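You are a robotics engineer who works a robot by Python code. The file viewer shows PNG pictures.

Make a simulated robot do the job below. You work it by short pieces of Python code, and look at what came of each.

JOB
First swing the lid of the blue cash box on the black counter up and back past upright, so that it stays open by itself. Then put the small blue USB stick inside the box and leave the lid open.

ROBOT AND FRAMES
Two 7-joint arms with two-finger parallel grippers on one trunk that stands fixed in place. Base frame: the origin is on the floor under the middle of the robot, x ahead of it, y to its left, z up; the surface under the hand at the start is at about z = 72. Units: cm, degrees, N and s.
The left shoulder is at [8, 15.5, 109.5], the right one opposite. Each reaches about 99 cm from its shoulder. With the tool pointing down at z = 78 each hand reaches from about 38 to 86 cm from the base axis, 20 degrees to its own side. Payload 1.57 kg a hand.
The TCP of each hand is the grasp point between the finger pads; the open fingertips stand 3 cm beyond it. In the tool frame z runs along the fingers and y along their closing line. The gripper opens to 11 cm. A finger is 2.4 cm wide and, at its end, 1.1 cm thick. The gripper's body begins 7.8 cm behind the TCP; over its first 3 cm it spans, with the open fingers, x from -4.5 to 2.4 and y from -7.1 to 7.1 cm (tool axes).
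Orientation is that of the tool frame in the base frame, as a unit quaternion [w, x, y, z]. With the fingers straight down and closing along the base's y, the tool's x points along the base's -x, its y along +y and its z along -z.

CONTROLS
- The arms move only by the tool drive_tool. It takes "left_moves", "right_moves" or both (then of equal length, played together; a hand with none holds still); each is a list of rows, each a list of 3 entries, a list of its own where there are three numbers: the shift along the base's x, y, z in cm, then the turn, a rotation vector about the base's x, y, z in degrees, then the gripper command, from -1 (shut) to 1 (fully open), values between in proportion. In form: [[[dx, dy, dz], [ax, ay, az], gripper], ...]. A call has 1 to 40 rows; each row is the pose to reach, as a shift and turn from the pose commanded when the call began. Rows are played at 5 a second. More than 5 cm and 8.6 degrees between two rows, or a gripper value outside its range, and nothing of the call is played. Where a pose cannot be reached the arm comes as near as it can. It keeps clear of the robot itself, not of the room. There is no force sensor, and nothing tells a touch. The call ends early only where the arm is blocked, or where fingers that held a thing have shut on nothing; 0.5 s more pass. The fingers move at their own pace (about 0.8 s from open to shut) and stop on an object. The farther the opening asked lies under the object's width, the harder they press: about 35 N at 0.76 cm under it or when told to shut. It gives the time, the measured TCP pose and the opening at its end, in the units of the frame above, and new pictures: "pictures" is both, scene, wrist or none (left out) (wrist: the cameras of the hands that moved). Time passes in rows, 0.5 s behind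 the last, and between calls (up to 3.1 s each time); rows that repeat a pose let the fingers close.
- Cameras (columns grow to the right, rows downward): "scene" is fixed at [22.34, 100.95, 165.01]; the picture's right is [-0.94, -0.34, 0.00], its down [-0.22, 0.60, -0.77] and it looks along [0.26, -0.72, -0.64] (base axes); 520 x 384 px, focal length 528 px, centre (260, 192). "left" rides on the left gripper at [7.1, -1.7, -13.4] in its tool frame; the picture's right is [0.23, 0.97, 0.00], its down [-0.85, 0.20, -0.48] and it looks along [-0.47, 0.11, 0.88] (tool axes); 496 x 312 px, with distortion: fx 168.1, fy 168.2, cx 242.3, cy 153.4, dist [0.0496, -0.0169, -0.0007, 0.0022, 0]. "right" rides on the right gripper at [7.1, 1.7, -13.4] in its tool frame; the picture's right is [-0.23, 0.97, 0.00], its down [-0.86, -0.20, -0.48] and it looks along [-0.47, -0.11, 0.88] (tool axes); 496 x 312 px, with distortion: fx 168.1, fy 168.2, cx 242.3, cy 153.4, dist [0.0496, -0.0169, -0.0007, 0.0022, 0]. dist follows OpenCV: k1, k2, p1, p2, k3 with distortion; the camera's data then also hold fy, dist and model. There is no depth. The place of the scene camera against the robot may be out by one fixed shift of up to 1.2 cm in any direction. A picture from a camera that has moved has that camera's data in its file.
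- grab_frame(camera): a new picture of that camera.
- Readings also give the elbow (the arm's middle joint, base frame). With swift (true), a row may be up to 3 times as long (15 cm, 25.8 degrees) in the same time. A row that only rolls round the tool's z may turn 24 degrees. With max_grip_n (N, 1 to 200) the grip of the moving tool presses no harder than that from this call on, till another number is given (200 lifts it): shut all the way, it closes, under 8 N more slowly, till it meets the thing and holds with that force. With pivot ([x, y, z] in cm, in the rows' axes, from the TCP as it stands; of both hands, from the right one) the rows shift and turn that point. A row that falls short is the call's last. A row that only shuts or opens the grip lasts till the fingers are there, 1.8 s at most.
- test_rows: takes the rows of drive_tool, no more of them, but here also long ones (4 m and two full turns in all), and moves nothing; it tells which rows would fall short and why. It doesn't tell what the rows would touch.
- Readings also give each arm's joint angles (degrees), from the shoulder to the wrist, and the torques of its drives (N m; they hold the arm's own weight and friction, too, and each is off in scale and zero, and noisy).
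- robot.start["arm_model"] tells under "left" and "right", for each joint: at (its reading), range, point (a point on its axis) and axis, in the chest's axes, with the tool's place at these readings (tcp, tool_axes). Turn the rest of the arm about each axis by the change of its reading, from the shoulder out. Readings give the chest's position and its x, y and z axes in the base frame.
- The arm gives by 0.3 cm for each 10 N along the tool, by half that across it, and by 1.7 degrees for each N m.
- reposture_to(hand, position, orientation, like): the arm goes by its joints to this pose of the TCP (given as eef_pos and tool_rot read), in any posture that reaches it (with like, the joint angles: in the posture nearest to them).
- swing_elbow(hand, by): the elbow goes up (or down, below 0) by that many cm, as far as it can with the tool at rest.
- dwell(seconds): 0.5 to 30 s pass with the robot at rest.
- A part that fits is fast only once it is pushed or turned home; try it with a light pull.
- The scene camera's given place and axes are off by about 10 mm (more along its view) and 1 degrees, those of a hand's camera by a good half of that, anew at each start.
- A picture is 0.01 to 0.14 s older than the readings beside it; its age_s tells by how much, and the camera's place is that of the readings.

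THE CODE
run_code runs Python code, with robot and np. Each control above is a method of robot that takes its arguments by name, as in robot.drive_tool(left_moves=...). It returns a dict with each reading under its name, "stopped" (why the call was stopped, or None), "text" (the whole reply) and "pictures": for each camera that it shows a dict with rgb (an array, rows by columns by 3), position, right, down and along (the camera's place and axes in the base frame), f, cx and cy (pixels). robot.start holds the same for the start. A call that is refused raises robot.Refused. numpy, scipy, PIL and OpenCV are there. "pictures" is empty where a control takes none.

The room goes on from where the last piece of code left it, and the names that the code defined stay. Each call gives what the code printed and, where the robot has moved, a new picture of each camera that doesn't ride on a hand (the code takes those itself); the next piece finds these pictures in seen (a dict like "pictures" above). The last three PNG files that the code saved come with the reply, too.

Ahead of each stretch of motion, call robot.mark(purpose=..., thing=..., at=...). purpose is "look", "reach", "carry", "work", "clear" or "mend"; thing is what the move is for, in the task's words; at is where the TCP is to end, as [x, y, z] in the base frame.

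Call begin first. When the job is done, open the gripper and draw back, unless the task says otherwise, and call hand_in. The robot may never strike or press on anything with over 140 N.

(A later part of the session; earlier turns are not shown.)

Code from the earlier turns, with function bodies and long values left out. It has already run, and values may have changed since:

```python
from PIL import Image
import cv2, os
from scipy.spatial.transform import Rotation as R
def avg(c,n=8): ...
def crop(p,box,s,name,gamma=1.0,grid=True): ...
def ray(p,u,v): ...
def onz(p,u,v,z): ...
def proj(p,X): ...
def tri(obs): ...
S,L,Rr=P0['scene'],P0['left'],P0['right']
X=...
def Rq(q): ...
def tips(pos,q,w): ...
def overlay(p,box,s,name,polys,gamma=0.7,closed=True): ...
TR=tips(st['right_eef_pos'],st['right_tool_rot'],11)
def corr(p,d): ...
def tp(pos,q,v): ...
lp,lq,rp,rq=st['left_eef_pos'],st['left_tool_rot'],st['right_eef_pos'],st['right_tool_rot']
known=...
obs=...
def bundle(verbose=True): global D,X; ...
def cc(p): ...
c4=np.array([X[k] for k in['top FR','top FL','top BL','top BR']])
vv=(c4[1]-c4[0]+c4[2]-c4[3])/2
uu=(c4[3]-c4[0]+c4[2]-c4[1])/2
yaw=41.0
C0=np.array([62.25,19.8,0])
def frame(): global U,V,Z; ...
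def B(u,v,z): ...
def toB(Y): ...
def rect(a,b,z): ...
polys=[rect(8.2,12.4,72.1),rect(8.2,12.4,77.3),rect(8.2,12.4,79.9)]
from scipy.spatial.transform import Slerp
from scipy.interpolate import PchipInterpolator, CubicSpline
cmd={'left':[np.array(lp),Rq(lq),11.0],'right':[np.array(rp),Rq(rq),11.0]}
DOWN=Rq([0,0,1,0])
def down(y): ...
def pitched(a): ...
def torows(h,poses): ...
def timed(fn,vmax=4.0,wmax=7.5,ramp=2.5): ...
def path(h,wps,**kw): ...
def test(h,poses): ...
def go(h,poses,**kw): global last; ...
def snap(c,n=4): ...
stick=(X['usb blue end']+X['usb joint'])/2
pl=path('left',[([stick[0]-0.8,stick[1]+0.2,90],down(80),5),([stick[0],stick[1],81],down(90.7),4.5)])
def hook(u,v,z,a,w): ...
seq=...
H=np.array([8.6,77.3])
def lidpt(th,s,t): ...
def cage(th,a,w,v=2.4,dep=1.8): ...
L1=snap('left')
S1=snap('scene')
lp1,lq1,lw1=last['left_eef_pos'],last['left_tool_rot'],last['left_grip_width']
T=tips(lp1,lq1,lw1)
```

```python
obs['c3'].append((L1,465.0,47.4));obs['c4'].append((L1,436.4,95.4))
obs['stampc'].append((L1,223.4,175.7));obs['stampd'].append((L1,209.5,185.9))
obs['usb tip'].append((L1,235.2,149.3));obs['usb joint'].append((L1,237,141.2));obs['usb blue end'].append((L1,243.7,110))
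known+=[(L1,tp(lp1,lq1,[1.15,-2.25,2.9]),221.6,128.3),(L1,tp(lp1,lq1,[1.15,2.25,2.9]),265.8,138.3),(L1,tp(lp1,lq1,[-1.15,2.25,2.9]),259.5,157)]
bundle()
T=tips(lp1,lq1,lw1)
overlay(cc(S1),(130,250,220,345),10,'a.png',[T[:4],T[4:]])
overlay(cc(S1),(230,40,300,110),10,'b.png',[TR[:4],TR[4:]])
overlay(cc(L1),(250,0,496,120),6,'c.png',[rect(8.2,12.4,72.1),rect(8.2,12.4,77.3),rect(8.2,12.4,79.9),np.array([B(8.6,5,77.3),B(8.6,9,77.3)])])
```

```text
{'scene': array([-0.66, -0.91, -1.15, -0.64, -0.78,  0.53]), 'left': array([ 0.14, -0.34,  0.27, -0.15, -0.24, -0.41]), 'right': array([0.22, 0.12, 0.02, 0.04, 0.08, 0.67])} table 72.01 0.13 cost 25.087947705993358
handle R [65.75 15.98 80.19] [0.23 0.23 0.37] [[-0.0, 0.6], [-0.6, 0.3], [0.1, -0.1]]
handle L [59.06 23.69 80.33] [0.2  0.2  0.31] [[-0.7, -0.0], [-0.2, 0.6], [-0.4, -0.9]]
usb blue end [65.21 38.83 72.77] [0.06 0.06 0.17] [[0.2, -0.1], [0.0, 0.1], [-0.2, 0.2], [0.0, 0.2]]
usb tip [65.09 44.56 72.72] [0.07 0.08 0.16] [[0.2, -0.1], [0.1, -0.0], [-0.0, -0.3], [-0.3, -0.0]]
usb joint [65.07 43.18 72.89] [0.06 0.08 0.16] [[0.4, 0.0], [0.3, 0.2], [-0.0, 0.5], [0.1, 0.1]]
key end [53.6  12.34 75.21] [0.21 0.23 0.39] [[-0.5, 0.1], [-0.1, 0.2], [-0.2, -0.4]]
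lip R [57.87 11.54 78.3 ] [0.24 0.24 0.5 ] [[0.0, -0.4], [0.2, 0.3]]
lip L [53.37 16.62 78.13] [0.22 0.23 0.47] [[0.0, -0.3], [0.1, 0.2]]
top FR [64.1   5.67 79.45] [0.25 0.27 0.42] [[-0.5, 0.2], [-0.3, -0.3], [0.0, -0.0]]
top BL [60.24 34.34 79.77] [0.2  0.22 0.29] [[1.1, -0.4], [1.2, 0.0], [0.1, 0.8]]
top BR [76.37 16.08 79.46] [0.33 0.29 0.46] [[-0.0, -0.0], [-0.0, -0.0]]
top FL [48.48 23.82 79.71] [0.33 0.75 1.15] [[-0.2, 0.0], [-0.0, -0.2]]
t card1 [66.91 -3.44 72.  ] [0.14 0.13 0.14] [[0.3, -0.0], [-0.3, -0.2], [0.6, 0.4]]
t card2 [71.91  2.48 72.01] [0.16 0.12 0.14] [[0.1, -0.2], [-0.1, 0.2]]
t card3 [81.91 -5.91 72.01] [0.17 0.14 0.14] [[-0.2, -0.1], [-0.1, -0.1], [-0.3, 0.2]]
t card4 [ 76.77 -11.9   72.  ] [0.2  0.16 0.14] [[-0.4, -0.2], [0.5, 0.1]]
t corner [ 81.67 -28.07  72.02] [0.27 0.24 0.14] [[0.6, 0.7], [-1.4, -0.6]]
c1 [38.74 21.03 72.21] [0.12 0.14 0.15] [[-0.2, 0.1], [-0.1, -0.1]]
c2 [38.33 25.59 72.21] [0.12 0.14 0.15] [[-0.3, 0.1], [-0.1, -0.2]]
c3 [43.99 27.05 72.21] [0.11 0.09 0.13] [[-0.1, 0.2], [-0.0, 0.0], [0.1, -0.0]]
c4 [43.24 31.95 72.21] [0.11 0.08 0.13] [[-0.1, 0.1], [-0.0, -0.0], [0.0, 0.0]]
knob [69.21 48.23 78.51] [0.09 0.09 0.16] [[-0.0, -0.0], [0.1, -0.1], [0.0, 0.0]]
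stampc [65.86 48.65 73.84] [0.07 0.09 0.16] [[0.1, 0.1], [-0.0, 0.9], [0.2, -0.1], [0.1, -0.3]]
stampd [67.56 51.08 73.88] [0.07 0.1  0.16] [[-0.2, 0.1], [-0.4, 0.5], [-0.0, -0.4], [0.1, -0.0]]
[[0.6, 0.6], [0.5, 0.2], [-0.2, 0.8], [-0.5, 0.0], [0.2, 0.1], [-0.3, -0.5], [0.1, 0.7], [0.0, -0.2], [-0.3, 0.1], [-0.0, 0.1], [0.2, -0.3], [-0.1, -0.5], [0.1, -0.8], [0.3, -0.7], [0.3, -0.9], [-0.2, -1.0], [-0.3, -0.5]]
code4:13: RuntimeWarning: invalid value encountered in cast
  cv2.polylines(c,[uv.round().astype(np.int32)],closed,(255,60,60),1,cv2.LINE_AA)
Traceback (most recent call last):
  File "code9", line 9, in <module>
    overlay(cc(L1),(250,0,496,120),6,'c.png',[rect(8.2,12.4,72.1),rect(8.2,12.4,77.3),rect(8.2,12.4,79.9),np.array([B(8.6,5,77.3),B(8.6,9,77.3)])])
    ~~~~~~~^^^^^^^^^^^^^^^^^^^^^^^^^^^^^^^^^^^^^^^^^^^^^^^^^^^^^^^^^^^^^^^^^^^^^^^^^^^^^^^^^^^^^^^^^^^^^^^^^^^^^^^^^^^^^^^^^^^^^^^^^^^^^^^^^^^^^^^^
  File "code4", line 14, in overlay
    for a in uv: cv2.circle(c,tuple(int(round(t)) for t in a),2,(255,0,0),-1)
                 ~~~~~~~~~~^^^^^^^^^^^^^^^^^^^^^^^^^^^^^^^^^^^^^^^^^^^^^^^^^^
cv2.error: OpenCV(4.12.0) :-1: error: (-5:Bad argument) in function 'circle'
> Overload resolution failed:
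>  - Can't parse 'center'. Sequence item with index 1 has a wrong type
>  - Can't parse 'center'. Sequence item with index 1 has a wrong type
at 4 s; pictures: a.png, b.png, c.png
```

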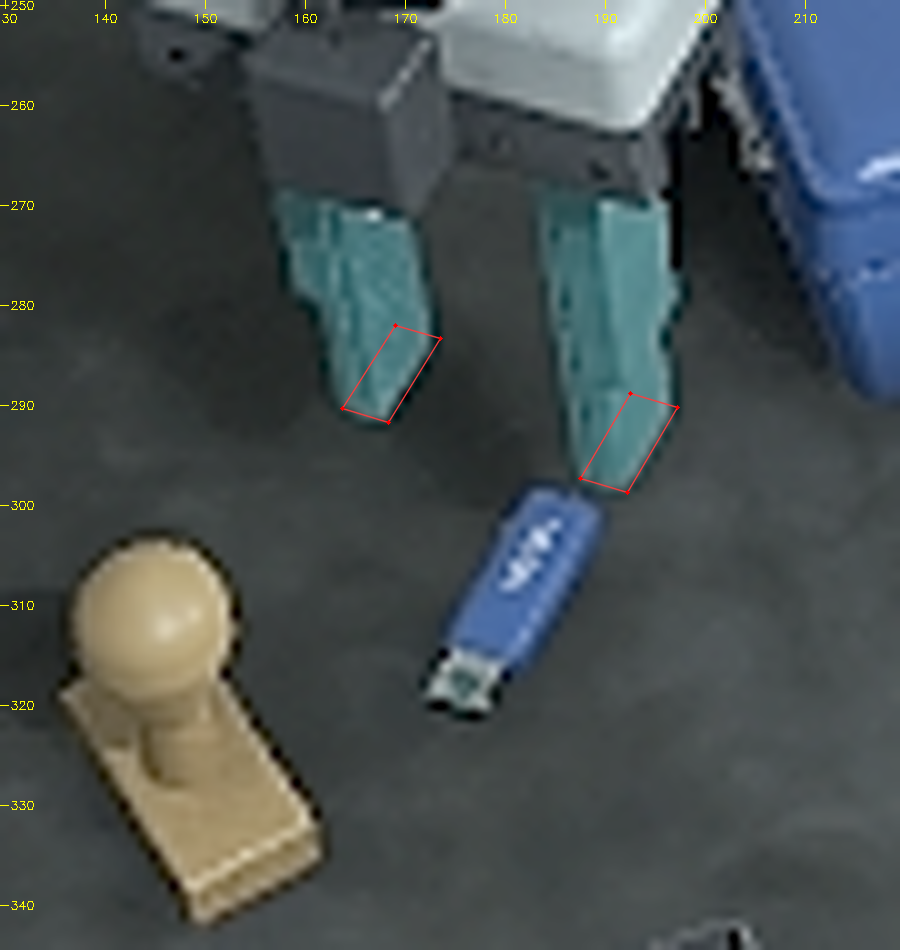

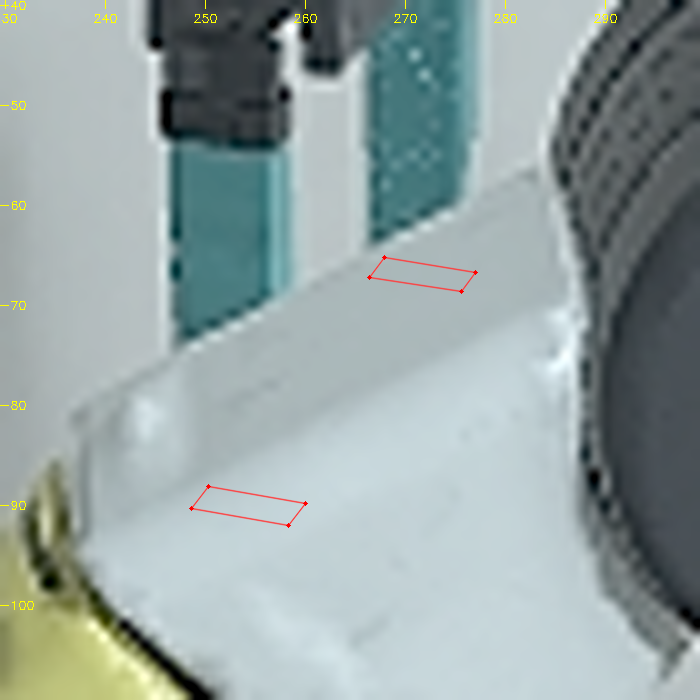

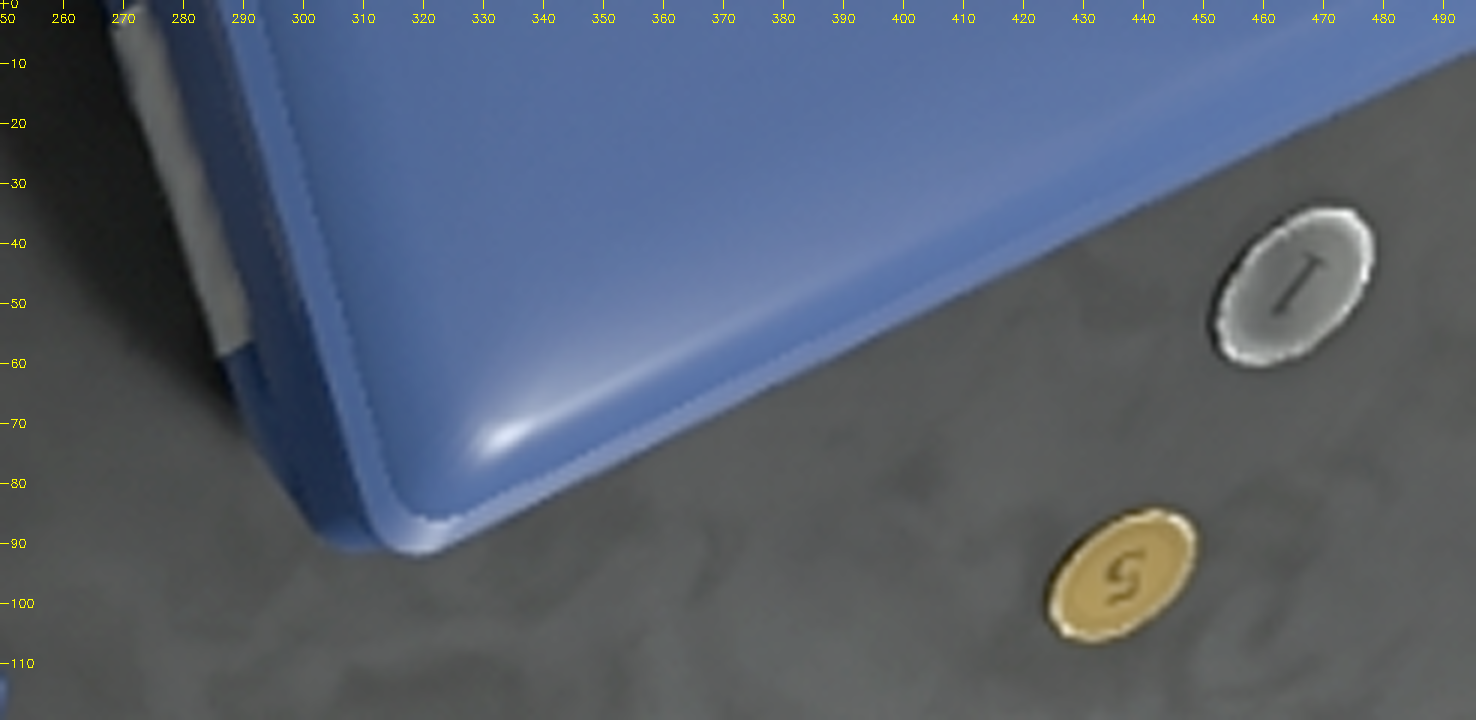

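```python
def overlay(p,box,s,name,polys,gamma=0.7,closed=True):
    c=crop(p,box,s,name,gamma).copy()
    for Y in polys:
        Y=np.array(Y); 
        if closed: Y=np.r_[Y,Y[:1]]
        for a,b in zip(Y,Y[1:]):
            Q=np.linspace(a,b,30); d=Q-p['position']; ok=(d@p['along'])/np.linalg.norm(d,axis=1)>0.5
            if ok.sum()>1:
                uv=(proj(p,Q[ok])-box[:2]+0.5)*s
                cv2.polylines(c,[(uv*8).round().astype(np.int32)],False,(255,60,60),1,cv2.LINE_AA,3)
    Image.fromarray(c).save(name)
g=robot.grab_frame(camera='left'); print(g['text'][:400])
stick=(X['usb blue end']+X['usb joint'])/2
tgt=np.array([stick[0]+0.05,stick[1]+0.2,75.12])
robot.mark(purpose='reach',thing='small blue USB stick',at=tgt.tolist())
pl=path('left',[(tgt,down(91.3),3.6)],vmax=2.2,ramp=1.5)
pl+=[(tgt,down(91.3),0)]
go('left',pl,max_grip_n=18)
L2=snap('left');S2=snap('scene')
crop(L2,(150,60,350,220),6,'a.png',0.7);crop(S2,(130,250,220,345),10,'b.png',0.7);
```

```text
taken
6 rows; stopped: None | t 7.7 pos [65.07, 41.1, 75.3] err [-0.12 -0.11  0.18] rot err [ 0.16  0.33 -0.  ] w 1.68 
 q [16.1, 60.4, -15.5, 76.2, 7.3, 40.9, 62.5] tau [-2.14, -24.65, -0.61, -5.79, 0.02, -0.04, 0.09] elbow [41.98, 28.93, 123.56]
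at 8 s; pictures: scene, a.png, b.png
```

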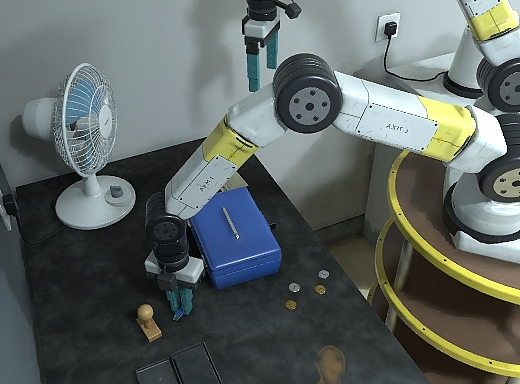

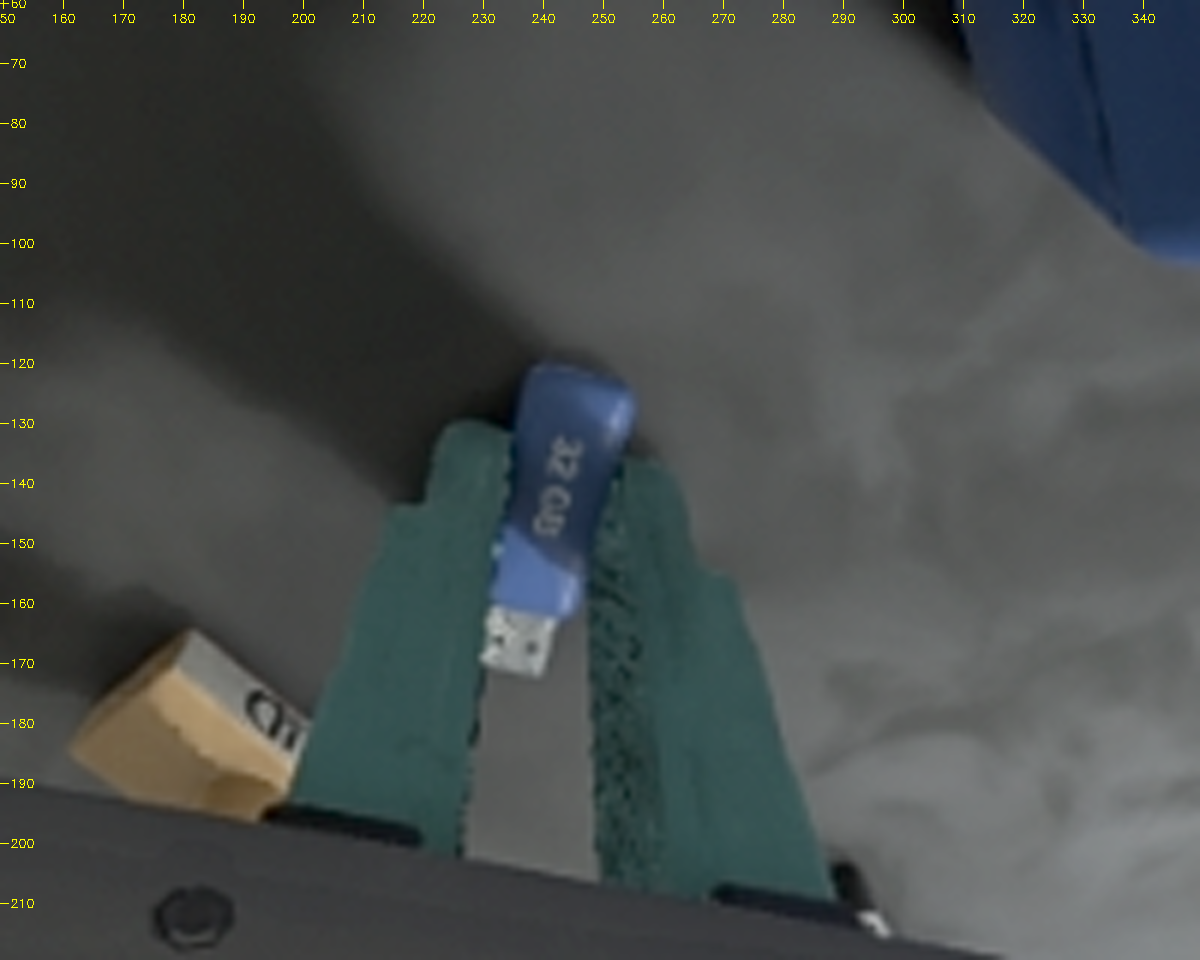

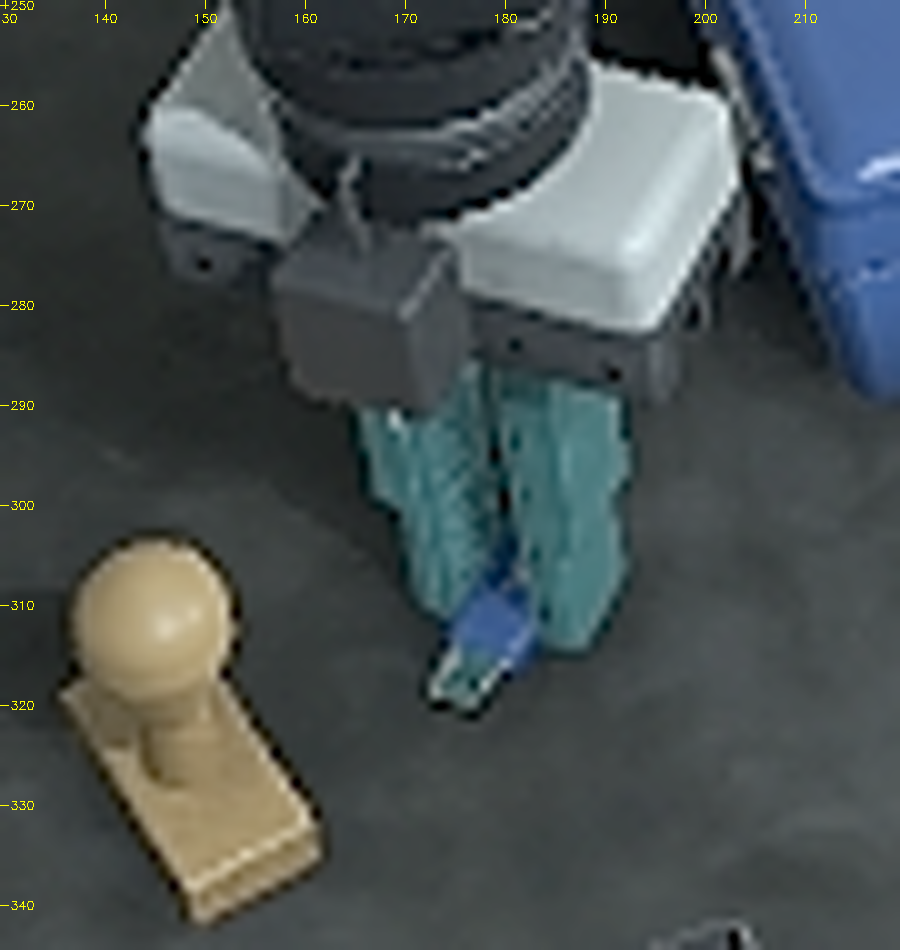

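```python
C0=np.array([62.32,19.92,0])
wait=B(-5,27,91)
robot.mark(purpose='carry',thing='small blue USB stick',at=wait.tolist())
p0=cmd['left'][0]
pl=path('left',[(p0+[-0.5,0,6],down(90),0),(wait,down(41),0)])
test('left',pl)
go('left',pl)
L3=snap('left')
overlay(cc(L3),(0,0,496,312),3,'a.png',[rect(8.2,12.4,72.0),rect(8.2,12.4,77.3),rect(8.2,12.4,79.9)])
pr=path('right',[hook(-16,-2,88,45,5),hook(-12.5,2.4,78.5,25,4)])
print(len(pr)); test('right',pr)
```

```text
every row is in reach
12 rows; stopped: None | t 10.7 pos [40.72, 36.88, 91.09] err [-0.11 -0.14  0.09] rot err [ 0.25 -0.03  0.22] w 1.68 
 q [24.1, 17.8, -8.6, 128.8, -11.0, 28.9, 18.3] tau [-1.2, -14.67, 0.96, -5.01, 0.08, -0.21, 0.14] elbow [22.0, 28.05, 144.05]
15
every row is in reach
at 11 s; pictures: scene, a.png
```

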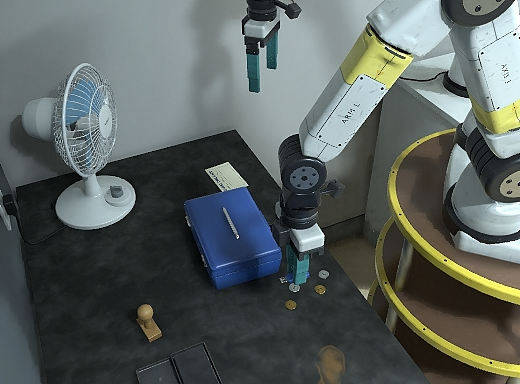

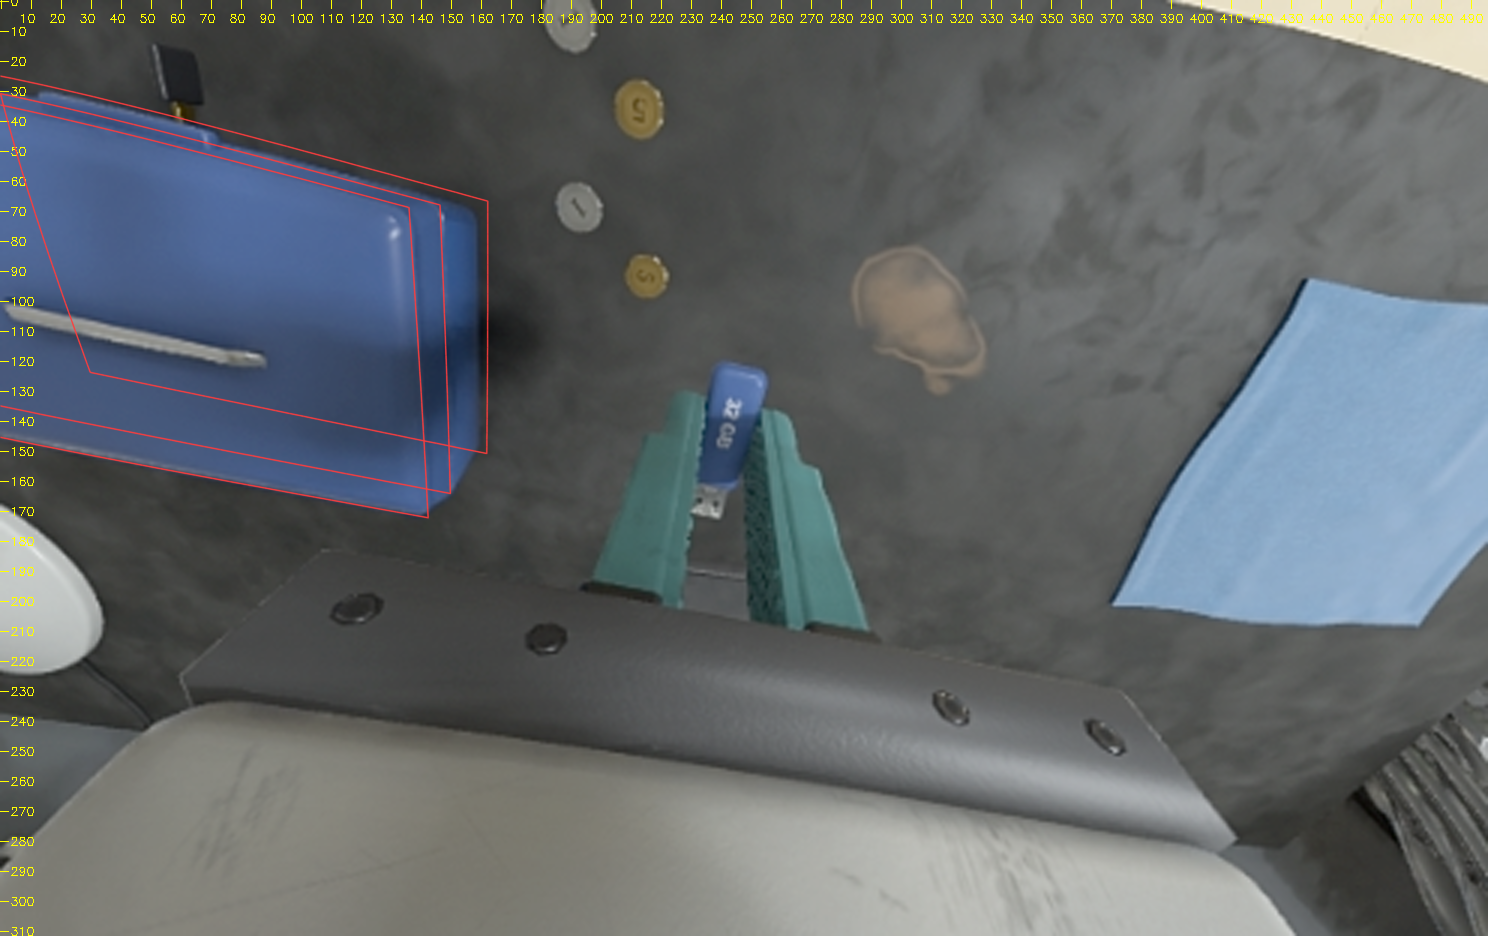

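```python
f0=onz(cc(S),362,233,0); print('cabinet foot',f0)
o,d=ray(cc(S),385,75); t=np.linalg.norm(f0[:2]-o[:2])/np.linalg.norm(d[:2]); top=o+t*d; print(top,onz(cc(S),460,123,top[2]),onz(cc(S),465,88,top[2]))
print('fan base',toB(onz(cc(S),95,203,73)))
pr=path('right',[hook(-15.5,-1,87,42,5),hook(-12.5,2.4,78.3,25,4)])
robot.mark(purpose='reach',thing='lid of the blue cash box',at=hook(-8.4,2.4,76.8,25,4)[0].tolist())
edge=onz(cc(S),460,123,top[2])
if min(np.linalg.norm(q[:2]-[8,-15.5]) for q in (top,edge))>30 or top[2]<90:
    go('right',pr)
    R1=snap('right');L4=snap('left'); rp1,rq1,rw1=last['right_eef_pos'],last['right_tool_rot'],last['right_grip_width']
    T=tips(rp1,rq1,rw1)
    overlay(cc(R1),(0,0,496,312),3,'a.png',[rect(8.2,12.4,72.0),rect(8.2,12.4,77.3),rect(8.2,12.4,79.9),T[:4],T[4:]])
    crop(R1,(160,70,340,220),8,'b.png',0.6)
    crop(L4,(0,0,170,130),8,'c.png',0.7)
```

```text
cabinet foot [ 40.9  -69.24   0.  ]
[ 41.36 -69.19  77.45] [ 14.5  -46.24  77.45] [ 14.61 -68.7   77.45]
fan base [ 29.36 -27.74  73.  ]
15 rows; stopped: None | t 14.7 pos [49.84, 12.19, 81.47] err [-0.06 -0.11  0.09] rot err [-0.18 -0.1  -0.  ] w 3.99 
 q [17.9, 76.5, 36.1, 139.3, -12.7, -71.3, 31.9] tau [-1.04, -16.21, 5.74, 3.2, -0.87, -1.0, -0.11] elbow [45.62, -26.24, 114.06]
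at 15 s; pictures: scene, a.png, b.png, c.png
```

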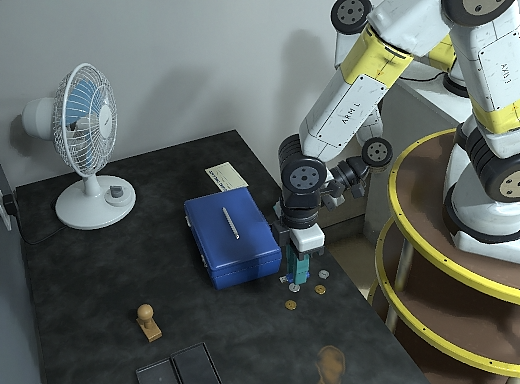

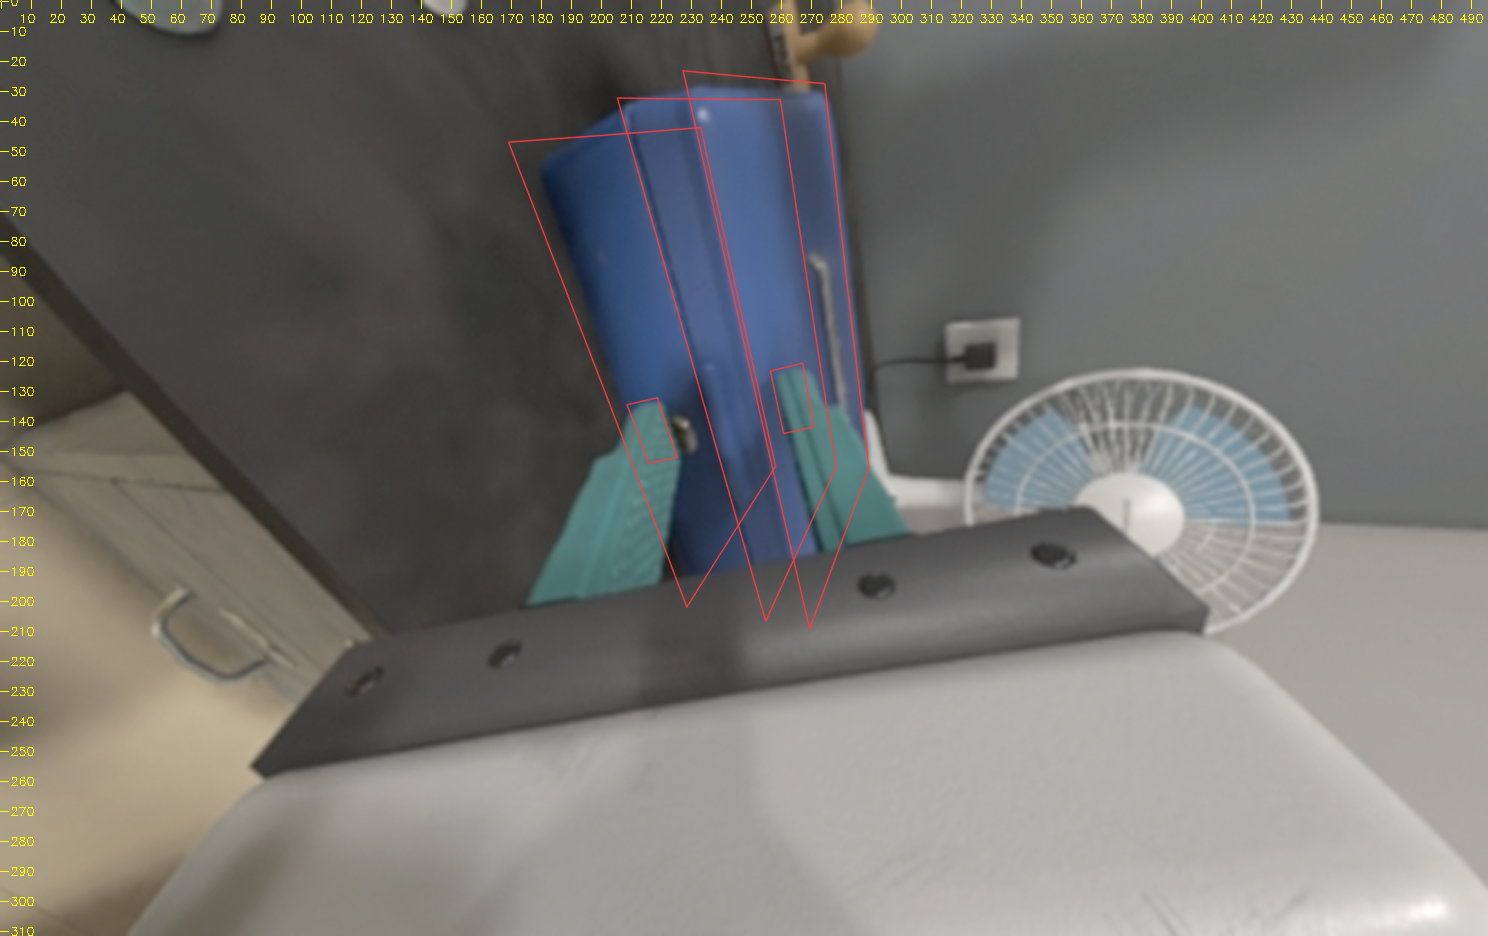

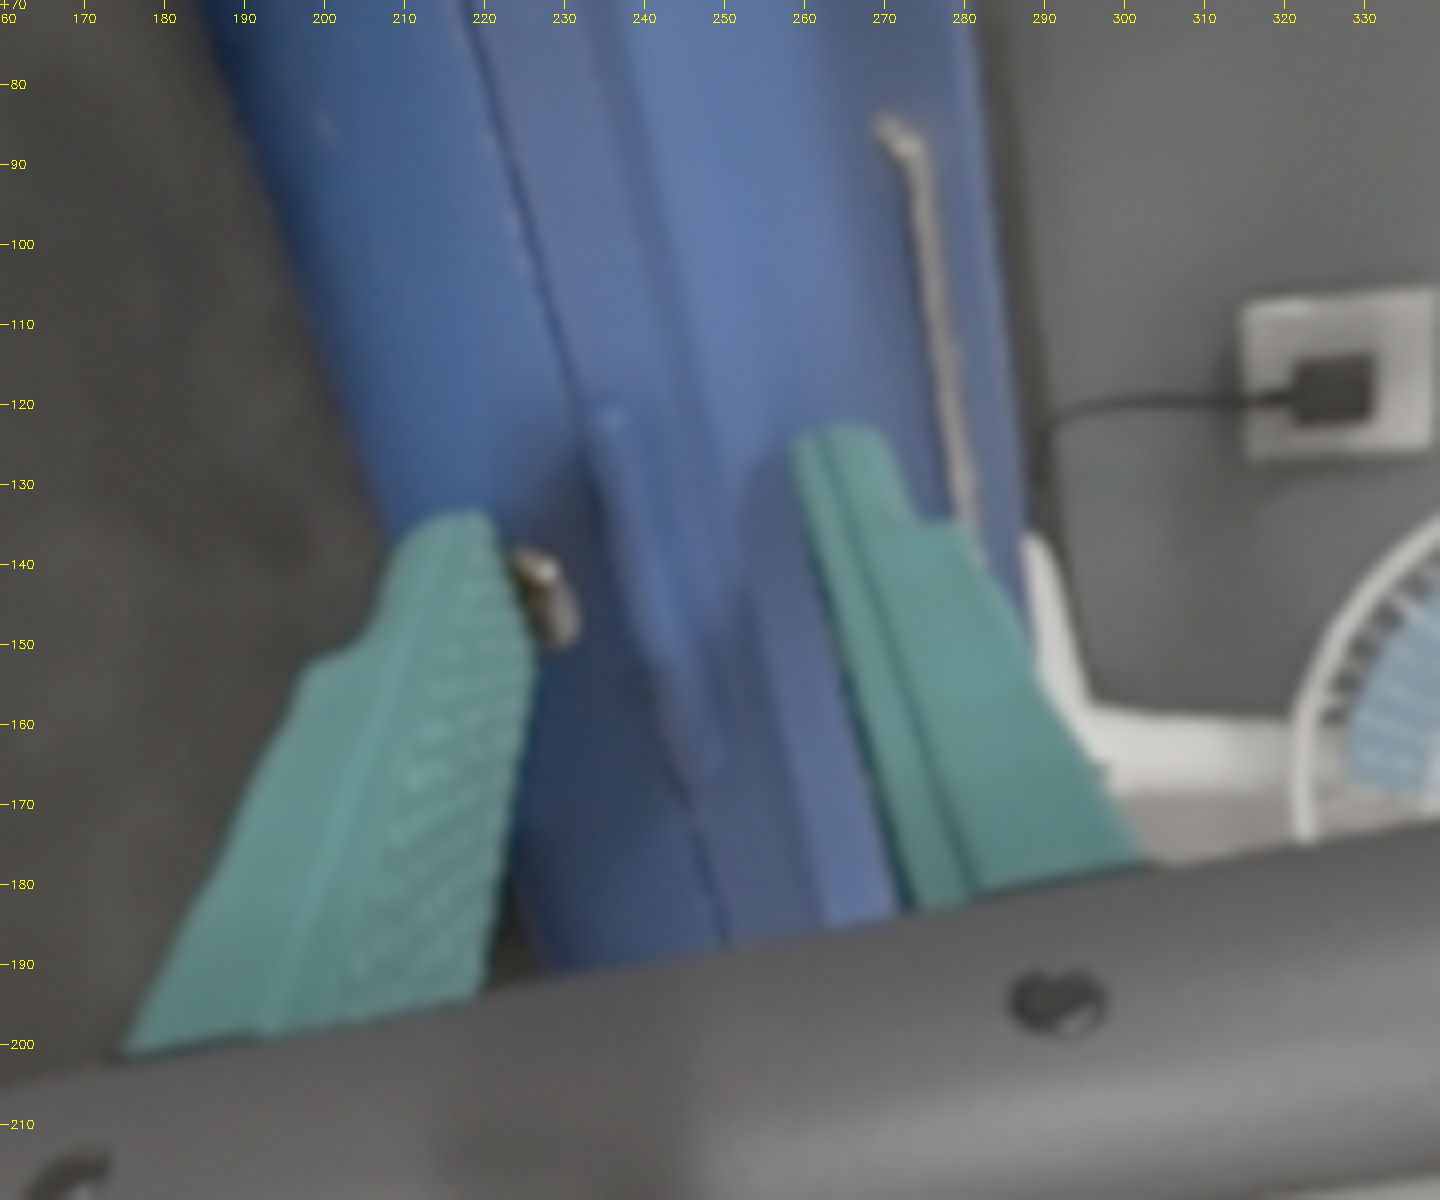

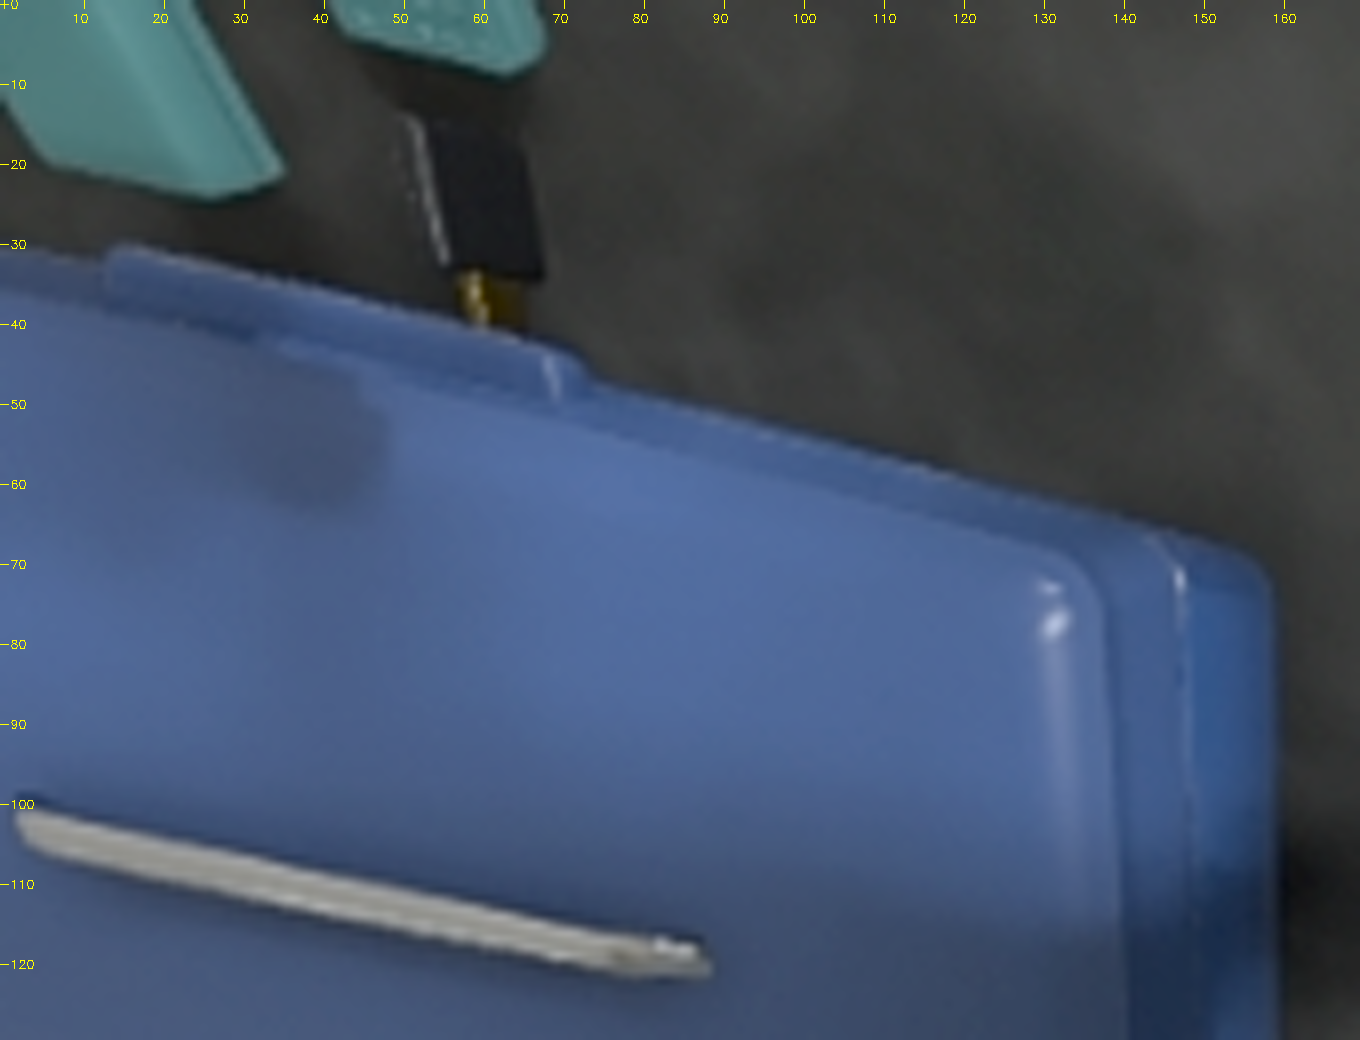

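```python
def rel(p,pos,q):
    M=Rq(q).as_matrix(); return M.T@(p['position']-np.array(pos)), (M.T@np.c_[p['right'],p['down'],p['along']]).T.ravel().round(4).tolist()
for a in [(L,lp,lq),(L1,lp1,lq1),(L4,last['left_eef_pos'],last['left_tool_rot']),(Rr,rp,rq),(R1,rp1,rq1)]: print(rel(*a))
print(L3['position'],L4['position'],last['left_eef_pos'])
print(robot.grab_frame(camera='right').keys())
lip=np.array([B(-8.2,3.4,77.4),B(-8.9,3.4,77.4),B(-8.9,-3.4,77.4),B(-8.2,-3.4,77.4)])
R1=snap('right',12)
im=R1['rgb'].astype(float); sub=im[100:190,205:275]; lo,hi=np.percentile(sub,2),np.percentile(sub,98)
R1e=dict(R1); R1e['rgb']=np.clip((im-lo)/(hi-lo)*255,0,255).astype(np.uint8)
crop(R1e,(205,100,275,190),13,'a.png',1.0)
overlay(cc(R1e),(205,100,275,190),13,'b.png',[lip,lip+[0,0,0.6],T[:4],T[4:],rect(8.2,12.4,77.3)],1.0)
overlay(cc(L4),(0,0,170,130),8,'c.png',[lip,lip+[0,0,0.6],T[:4],T[4:],rect(8.2,12.4,77.3)],0.7)
```

```text
(array([  7.29,  -1.7 , -13.29]), [0.2241, 0.9745, -0.0019, -0.8552, 0.1956, -0.48, -0.4674, 0.1092, 0.8773])
(array([  7.05,  -1.61, -13.26]), [0.2277, 0.9738, 0.0005, -0.8544, 0.2, -0.4795, -0.467, 0.1088, 0.8776])
(array([  7.12,  -1.62, -13.39]), [0.2275, 0.9737, -0.0003, -0.855, 0.1997, -0.4785, -0.4658, 0.1091, 0.8781])
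(array([  7.18,   1.57, -13.49]), [-0.2264, 0.974, 0.0027, -0.8561, -0.1976, -0.4776, -0.4646, -0.1105, 0.8786])
(array([  7.04,   1.63, -13.39]), [-0.2281, 0.9736, -0.0005, -0.8541, -0.2004, -0.48, -0.4675, -0.109, 0.8773])
[ 36.44  30.91 104.45] [ 36.45  30.9  104.46] [40.74, 36.87, 91.1]
dict_keys(['stopped', 'text', 'taken', 'pictures'])
at 15 s; pictures: a.png, b.png, c.png
```

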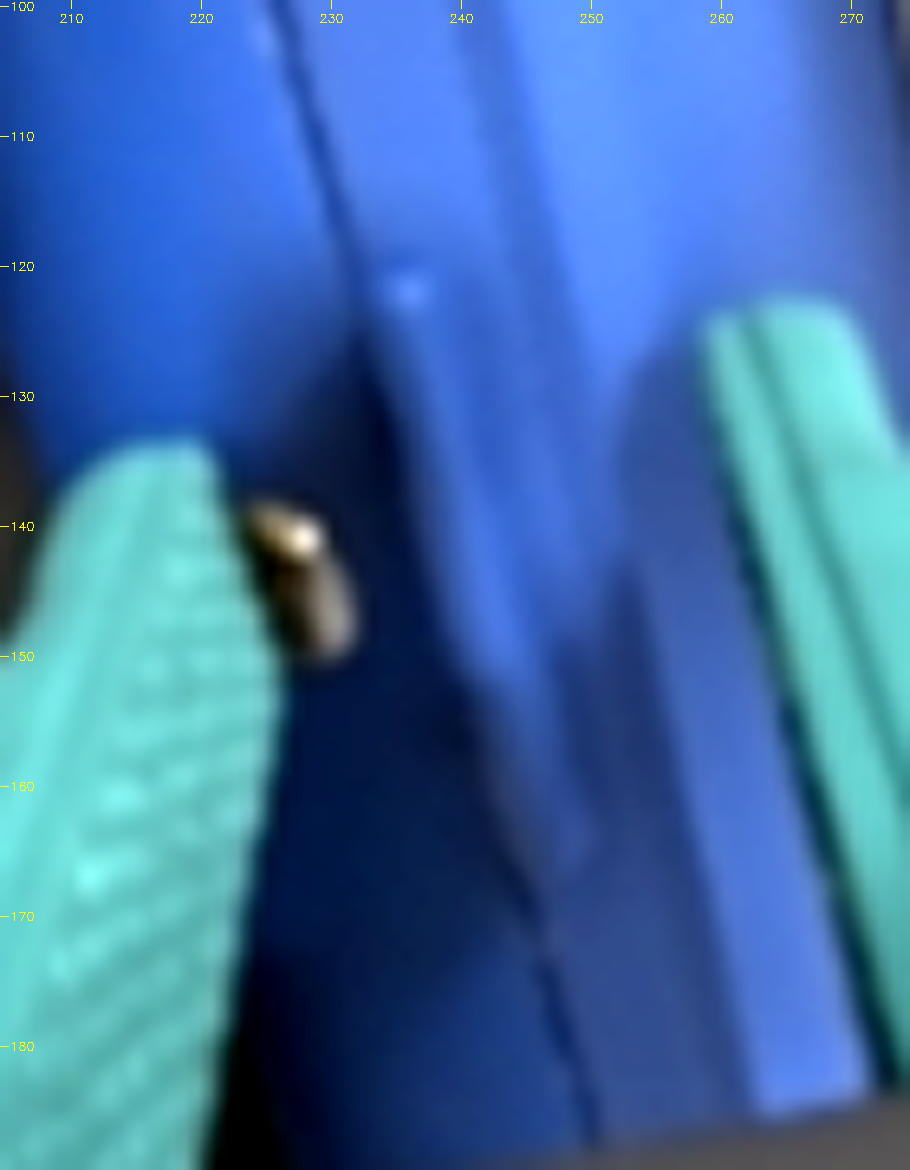

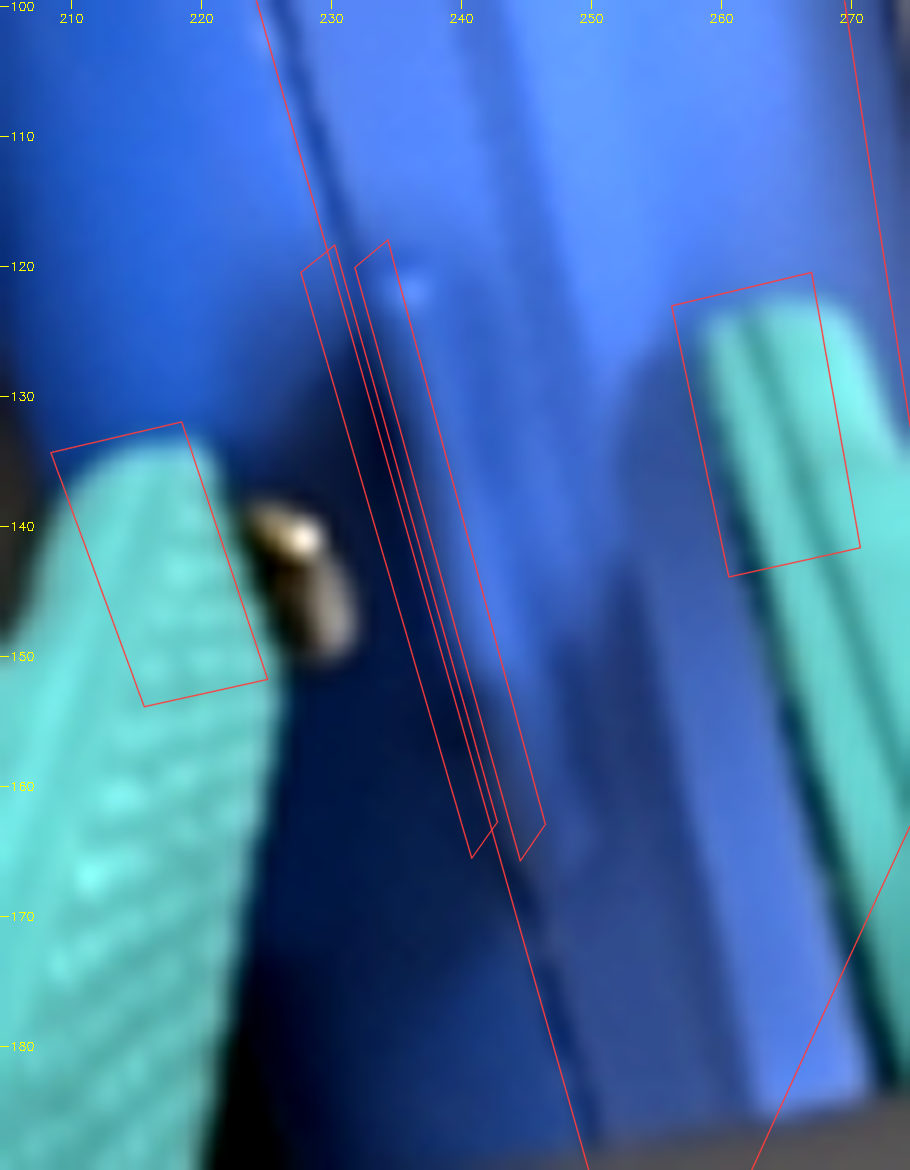

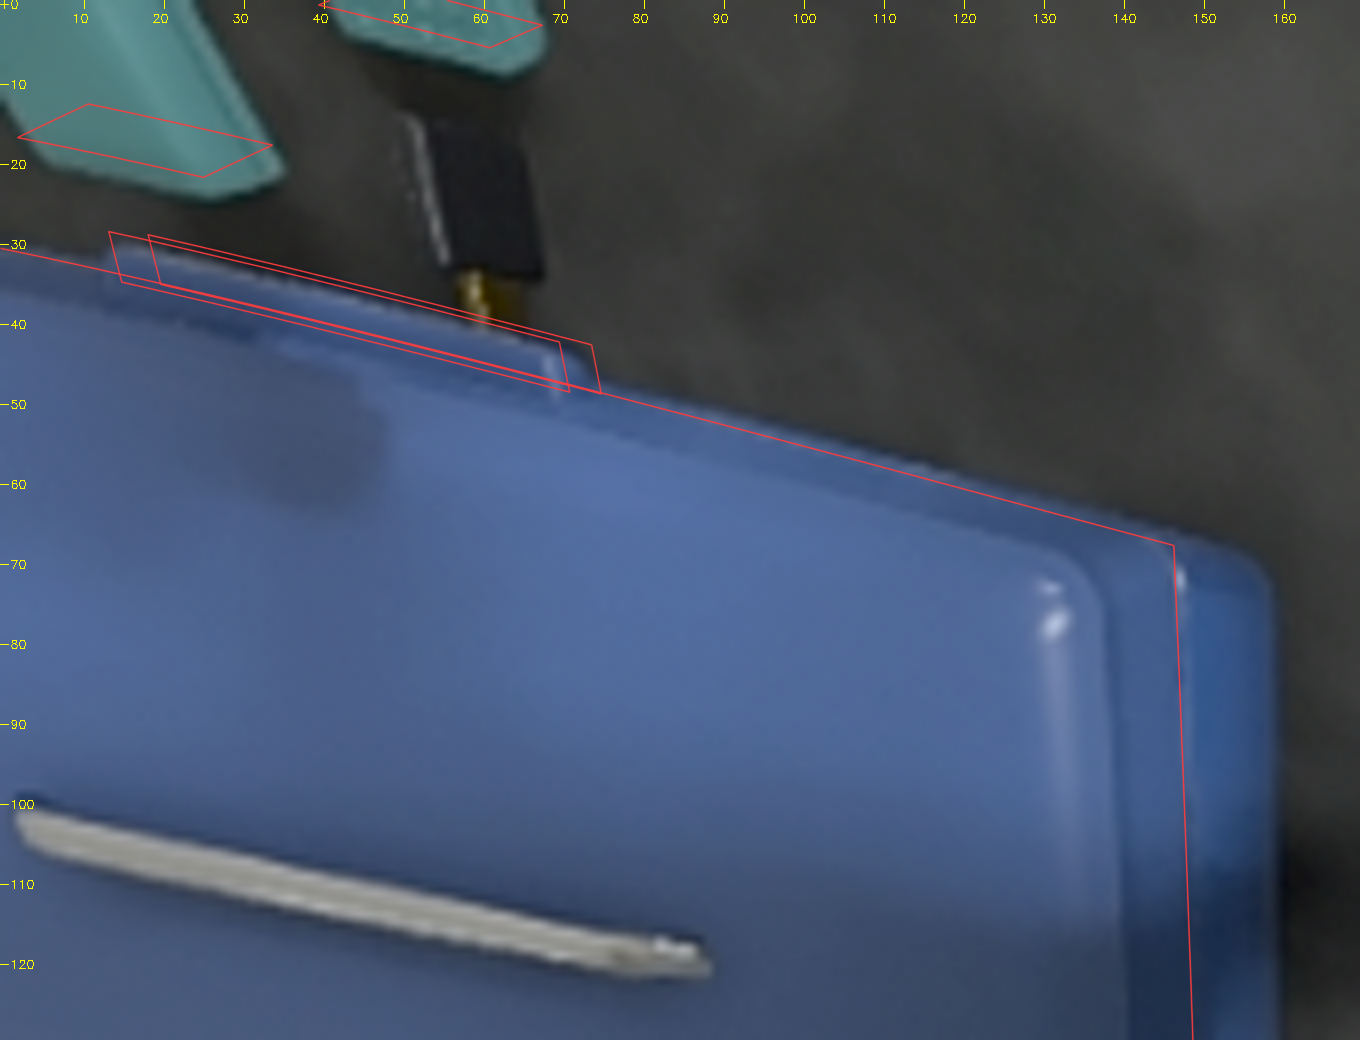

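```python
L4=snap('left',12); L4c=cc(L4)
def edge_v(p,x,y0,y1,ch,rising=True):
    im=p['rgb'].astype(float); g=(im[:,x-0:x+1]@np.array(ch)).mean(1)
    g=g[y0:y1]; a,b=g[:2].mean(),g[-2:].mean(); m=(a+b)/2
    for i in range(len(g)-1):
        if (g[i]-m)*(g[i+1]-m)<=0: return y0+i+(m-g[i])/(g[i+1]-g[i]+1e-9)
lum=[0.3,0.59,0.11]
for ch in ([-1,0,1],lum):
  for x in (3,8,80,90,100,110,120,130,140):
    yy=int(29+x*0.245+0.5); y=edge_v(L4,x,yy-4,yy+5,ch); print('wall',x,round(y,2),toB(onz(L4c,x,y,77.3)))
  for x in (20,35,45,52,67):
    yy=int(26+x*0.24+0.5); y=edge_v(L4,x,yy-4,yy+5,ch); print('lip',x,round(y,2),toB(onz(L4c,x,y,78)))
for x in (46,50,54,58,62):
    yy=int(5+(x-46)*0.24+0.5); y=edge_v(L4,x,yy-4,yy+5,lum); print('finger',x,round(y,2),toB(onz(L4c,x,y,78.3)))
print([toB(t) for t in T])
R1c=cc(R1)
def onu(p,a,b,u):
    o,d=ray(p,a,b); return toB(o+d*(u-(o-C0)@U)/(d@U))
print('cam',toB(R1c['position']),toB(L4c['position']))
for nm,a,b,u in [('seam',226,100,-8.3),('seam',230.5,117,-8.3),('seam',249,183,-8.3),('lip low',234.5,131,-8.85),('lip low',239.3,149,-8.85),('lip hi',236,122,-8.8),('lip top',242.5,127,-8.3),('finger',220.5,133.5,-12.35),('finger',226.7,153,-12.35),('handle top',277,102,0),('handle foot',269.5,85.5,0),('lock top',232,147,-8.3)]:
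    print(nm,onu(R1c,a,b,u))
```

```text
wall 3 30.69 [-8.27 -5.68 77.3 ]
wall 8 31.77 [-8.26 -5.   77.3 ]
wall 80 48.89 [-8.33  4.01 77.3 ]
wall 90 51.45 [-8.34  5.24 77.3 ]
wall 100 53.82 [-8.38  6.49 77.3 ]
wall 110 56.53 [-8.37  7.74 77.3 ]
wall 120 59.21 [-8.37  9.01 77.3 ]
wall 130 61.78 [-8.39 10.29 77.3 ]
wall 140 64.44 [-8.4  11.59 77.3 ]
lip 20 31.42 [-8.73 -2.57 78.  ]
lip 35 34.6 [-8.77 -0.72 78.  ]
lip 45 36.87 [-8.8   0.49 78.  ]
lip 52 38.77 [-8.78  1.32 78.  ]
lip 67 42.51 [-8.79  3.1  78.  ]
wall 3 30.47 [-8.29 -5.67 77.3 ]
wall 8 31.34 [-8.32 -4.99 77.3 ]
wall 80 49.22 [-8.29  4.   77.3 ]
wall 90 51.28 [-8.36  5.24 77.3 ]
wall 100 53.87 [-8.37  6.49 77.3 ]
wall 110 56.56 [-8.37  7.74 77.3 ]
wall 120 59.39 [-8.35  9.   77.3 ]
wall 130 62.05 [-8.36 10.29 77.3 ]
wall 140 64.75 [-8.36 11.59 77.3 ]
lip 20 30.66 [-8.82 -2.54 78.  ]
lip 35 34.5 [-8.79 -0.71 78.  ]
lip 45 36.86 [-8.8   0.49 78.  ]
lip 52 38.39 [-8.83  1.33 78.  ]
lip 67 42.51 [-8.79  3.1  78.  ]
finger 46 4.49 [-12.34   1.76  78.3 ]
finger 50 5.59 [-12.33   2.21  78.3 ]
finger 54 6.56 [-12.33   2.66  78.3 ]
finger 58 7.55 [-12.34   3.11  78.3 ]
finger 62 8.56 [-12.34   3.55  78.3 ]
[array([-12.62,   3.54,  78.39]), array([-13.08,   3.54,  77.39]), array([-13.08,   1.14,  77.4 ]), array([-12.62,   1.14,  78.4 ]), array([-10.93,   3.56,  82.  ]), array([-10.46,   3.56,  83.  ]), array([-10.46,   1.16,  83.01]), array([-10.93,   1.16,  82.01])]
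cam [-25.88   9.26  88.78] [-12.52  25.36 104.07]
seam [-8.3  5.7 77.6]
seam [-8.3   3.6  77.56]
seam [-8.3  -7.13 77.56]
lip low [-8.85  1.92 77.92]
lip low [-8.85 -0.71 77.89]
lip hi [-8.8   3.07 78.45]
lip top [-8.3   2.17 78.88]
finger [-12.35   3.23  78.38]
finger [-12.35   0.81  78.36]
handle top [ 0.    2.51 81.19]
handle foot [-0.    5.06 80.4 ]
lock top [-8.3  -0.71 76.46]
at 15 s; pictures: none, as the robot has not moved
```

```python
tg=hook(-8.85,2.4,76.65,60,10.4)
pr=path('right',[tg],vmax=1.8,wmax=6,ramp=2)
pr=[(p,r,10.4) for p,r,w in pr]
for p,r,w in pr: print(toB(p+r.apply([0,-5.2,3])),toB(p+r.apply([0,-2,3])),toB(p+r.apply([0,2,3])),toB(p+r.apply([0,5.2,3])))
test('right',pr+[cage(30,60,5),cage(60,60,4),cage(90,66,4),cage(115,66,4)])
```

```text
[-13.65   2.4   75.41] [-12.22   2.4   78.27] [-10.44   2.4   81.85] [-9.02  2.4  84.72]
[-13.04   2.4   75.46] [-11.4   2.4  78.2] [-9.35  2.4  81.64] [-7.71  2.4  84.39]
[-12.23   2.4   75.57] [-10.32   2.4   78.14] [-7.93  2.4  81.35] [-6.02  2.4  83.92]
[-11.41   2.4   75.75] [-9.25  2.4  78.11] [-6.55  2.4  81.06] [-4.39  2.4  83.42]
[-10.58   2.4   75.99] [-8.19  2.4  78.12] [-5.2   2.4  80.78] [-2.81  2.4  82.91]
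[-9.73  2.4  76.29] [-7.13  2.4  78.17] [-3.89  2.4  80.51] [-1.3   2.4  82.38]
[-9.07  2.4  76.56] [-6.34  2.4  78.23] [-2.93  2.4  80.31] [-0.2   2.4  81.98]
[-8.85  2.4  76.65] [-6.08  2.4  78.25] [-2.61  2.4  80.25] [ 0.16  2.4  81.85]
every row is in reach
at 15 s; pictures: scene
```

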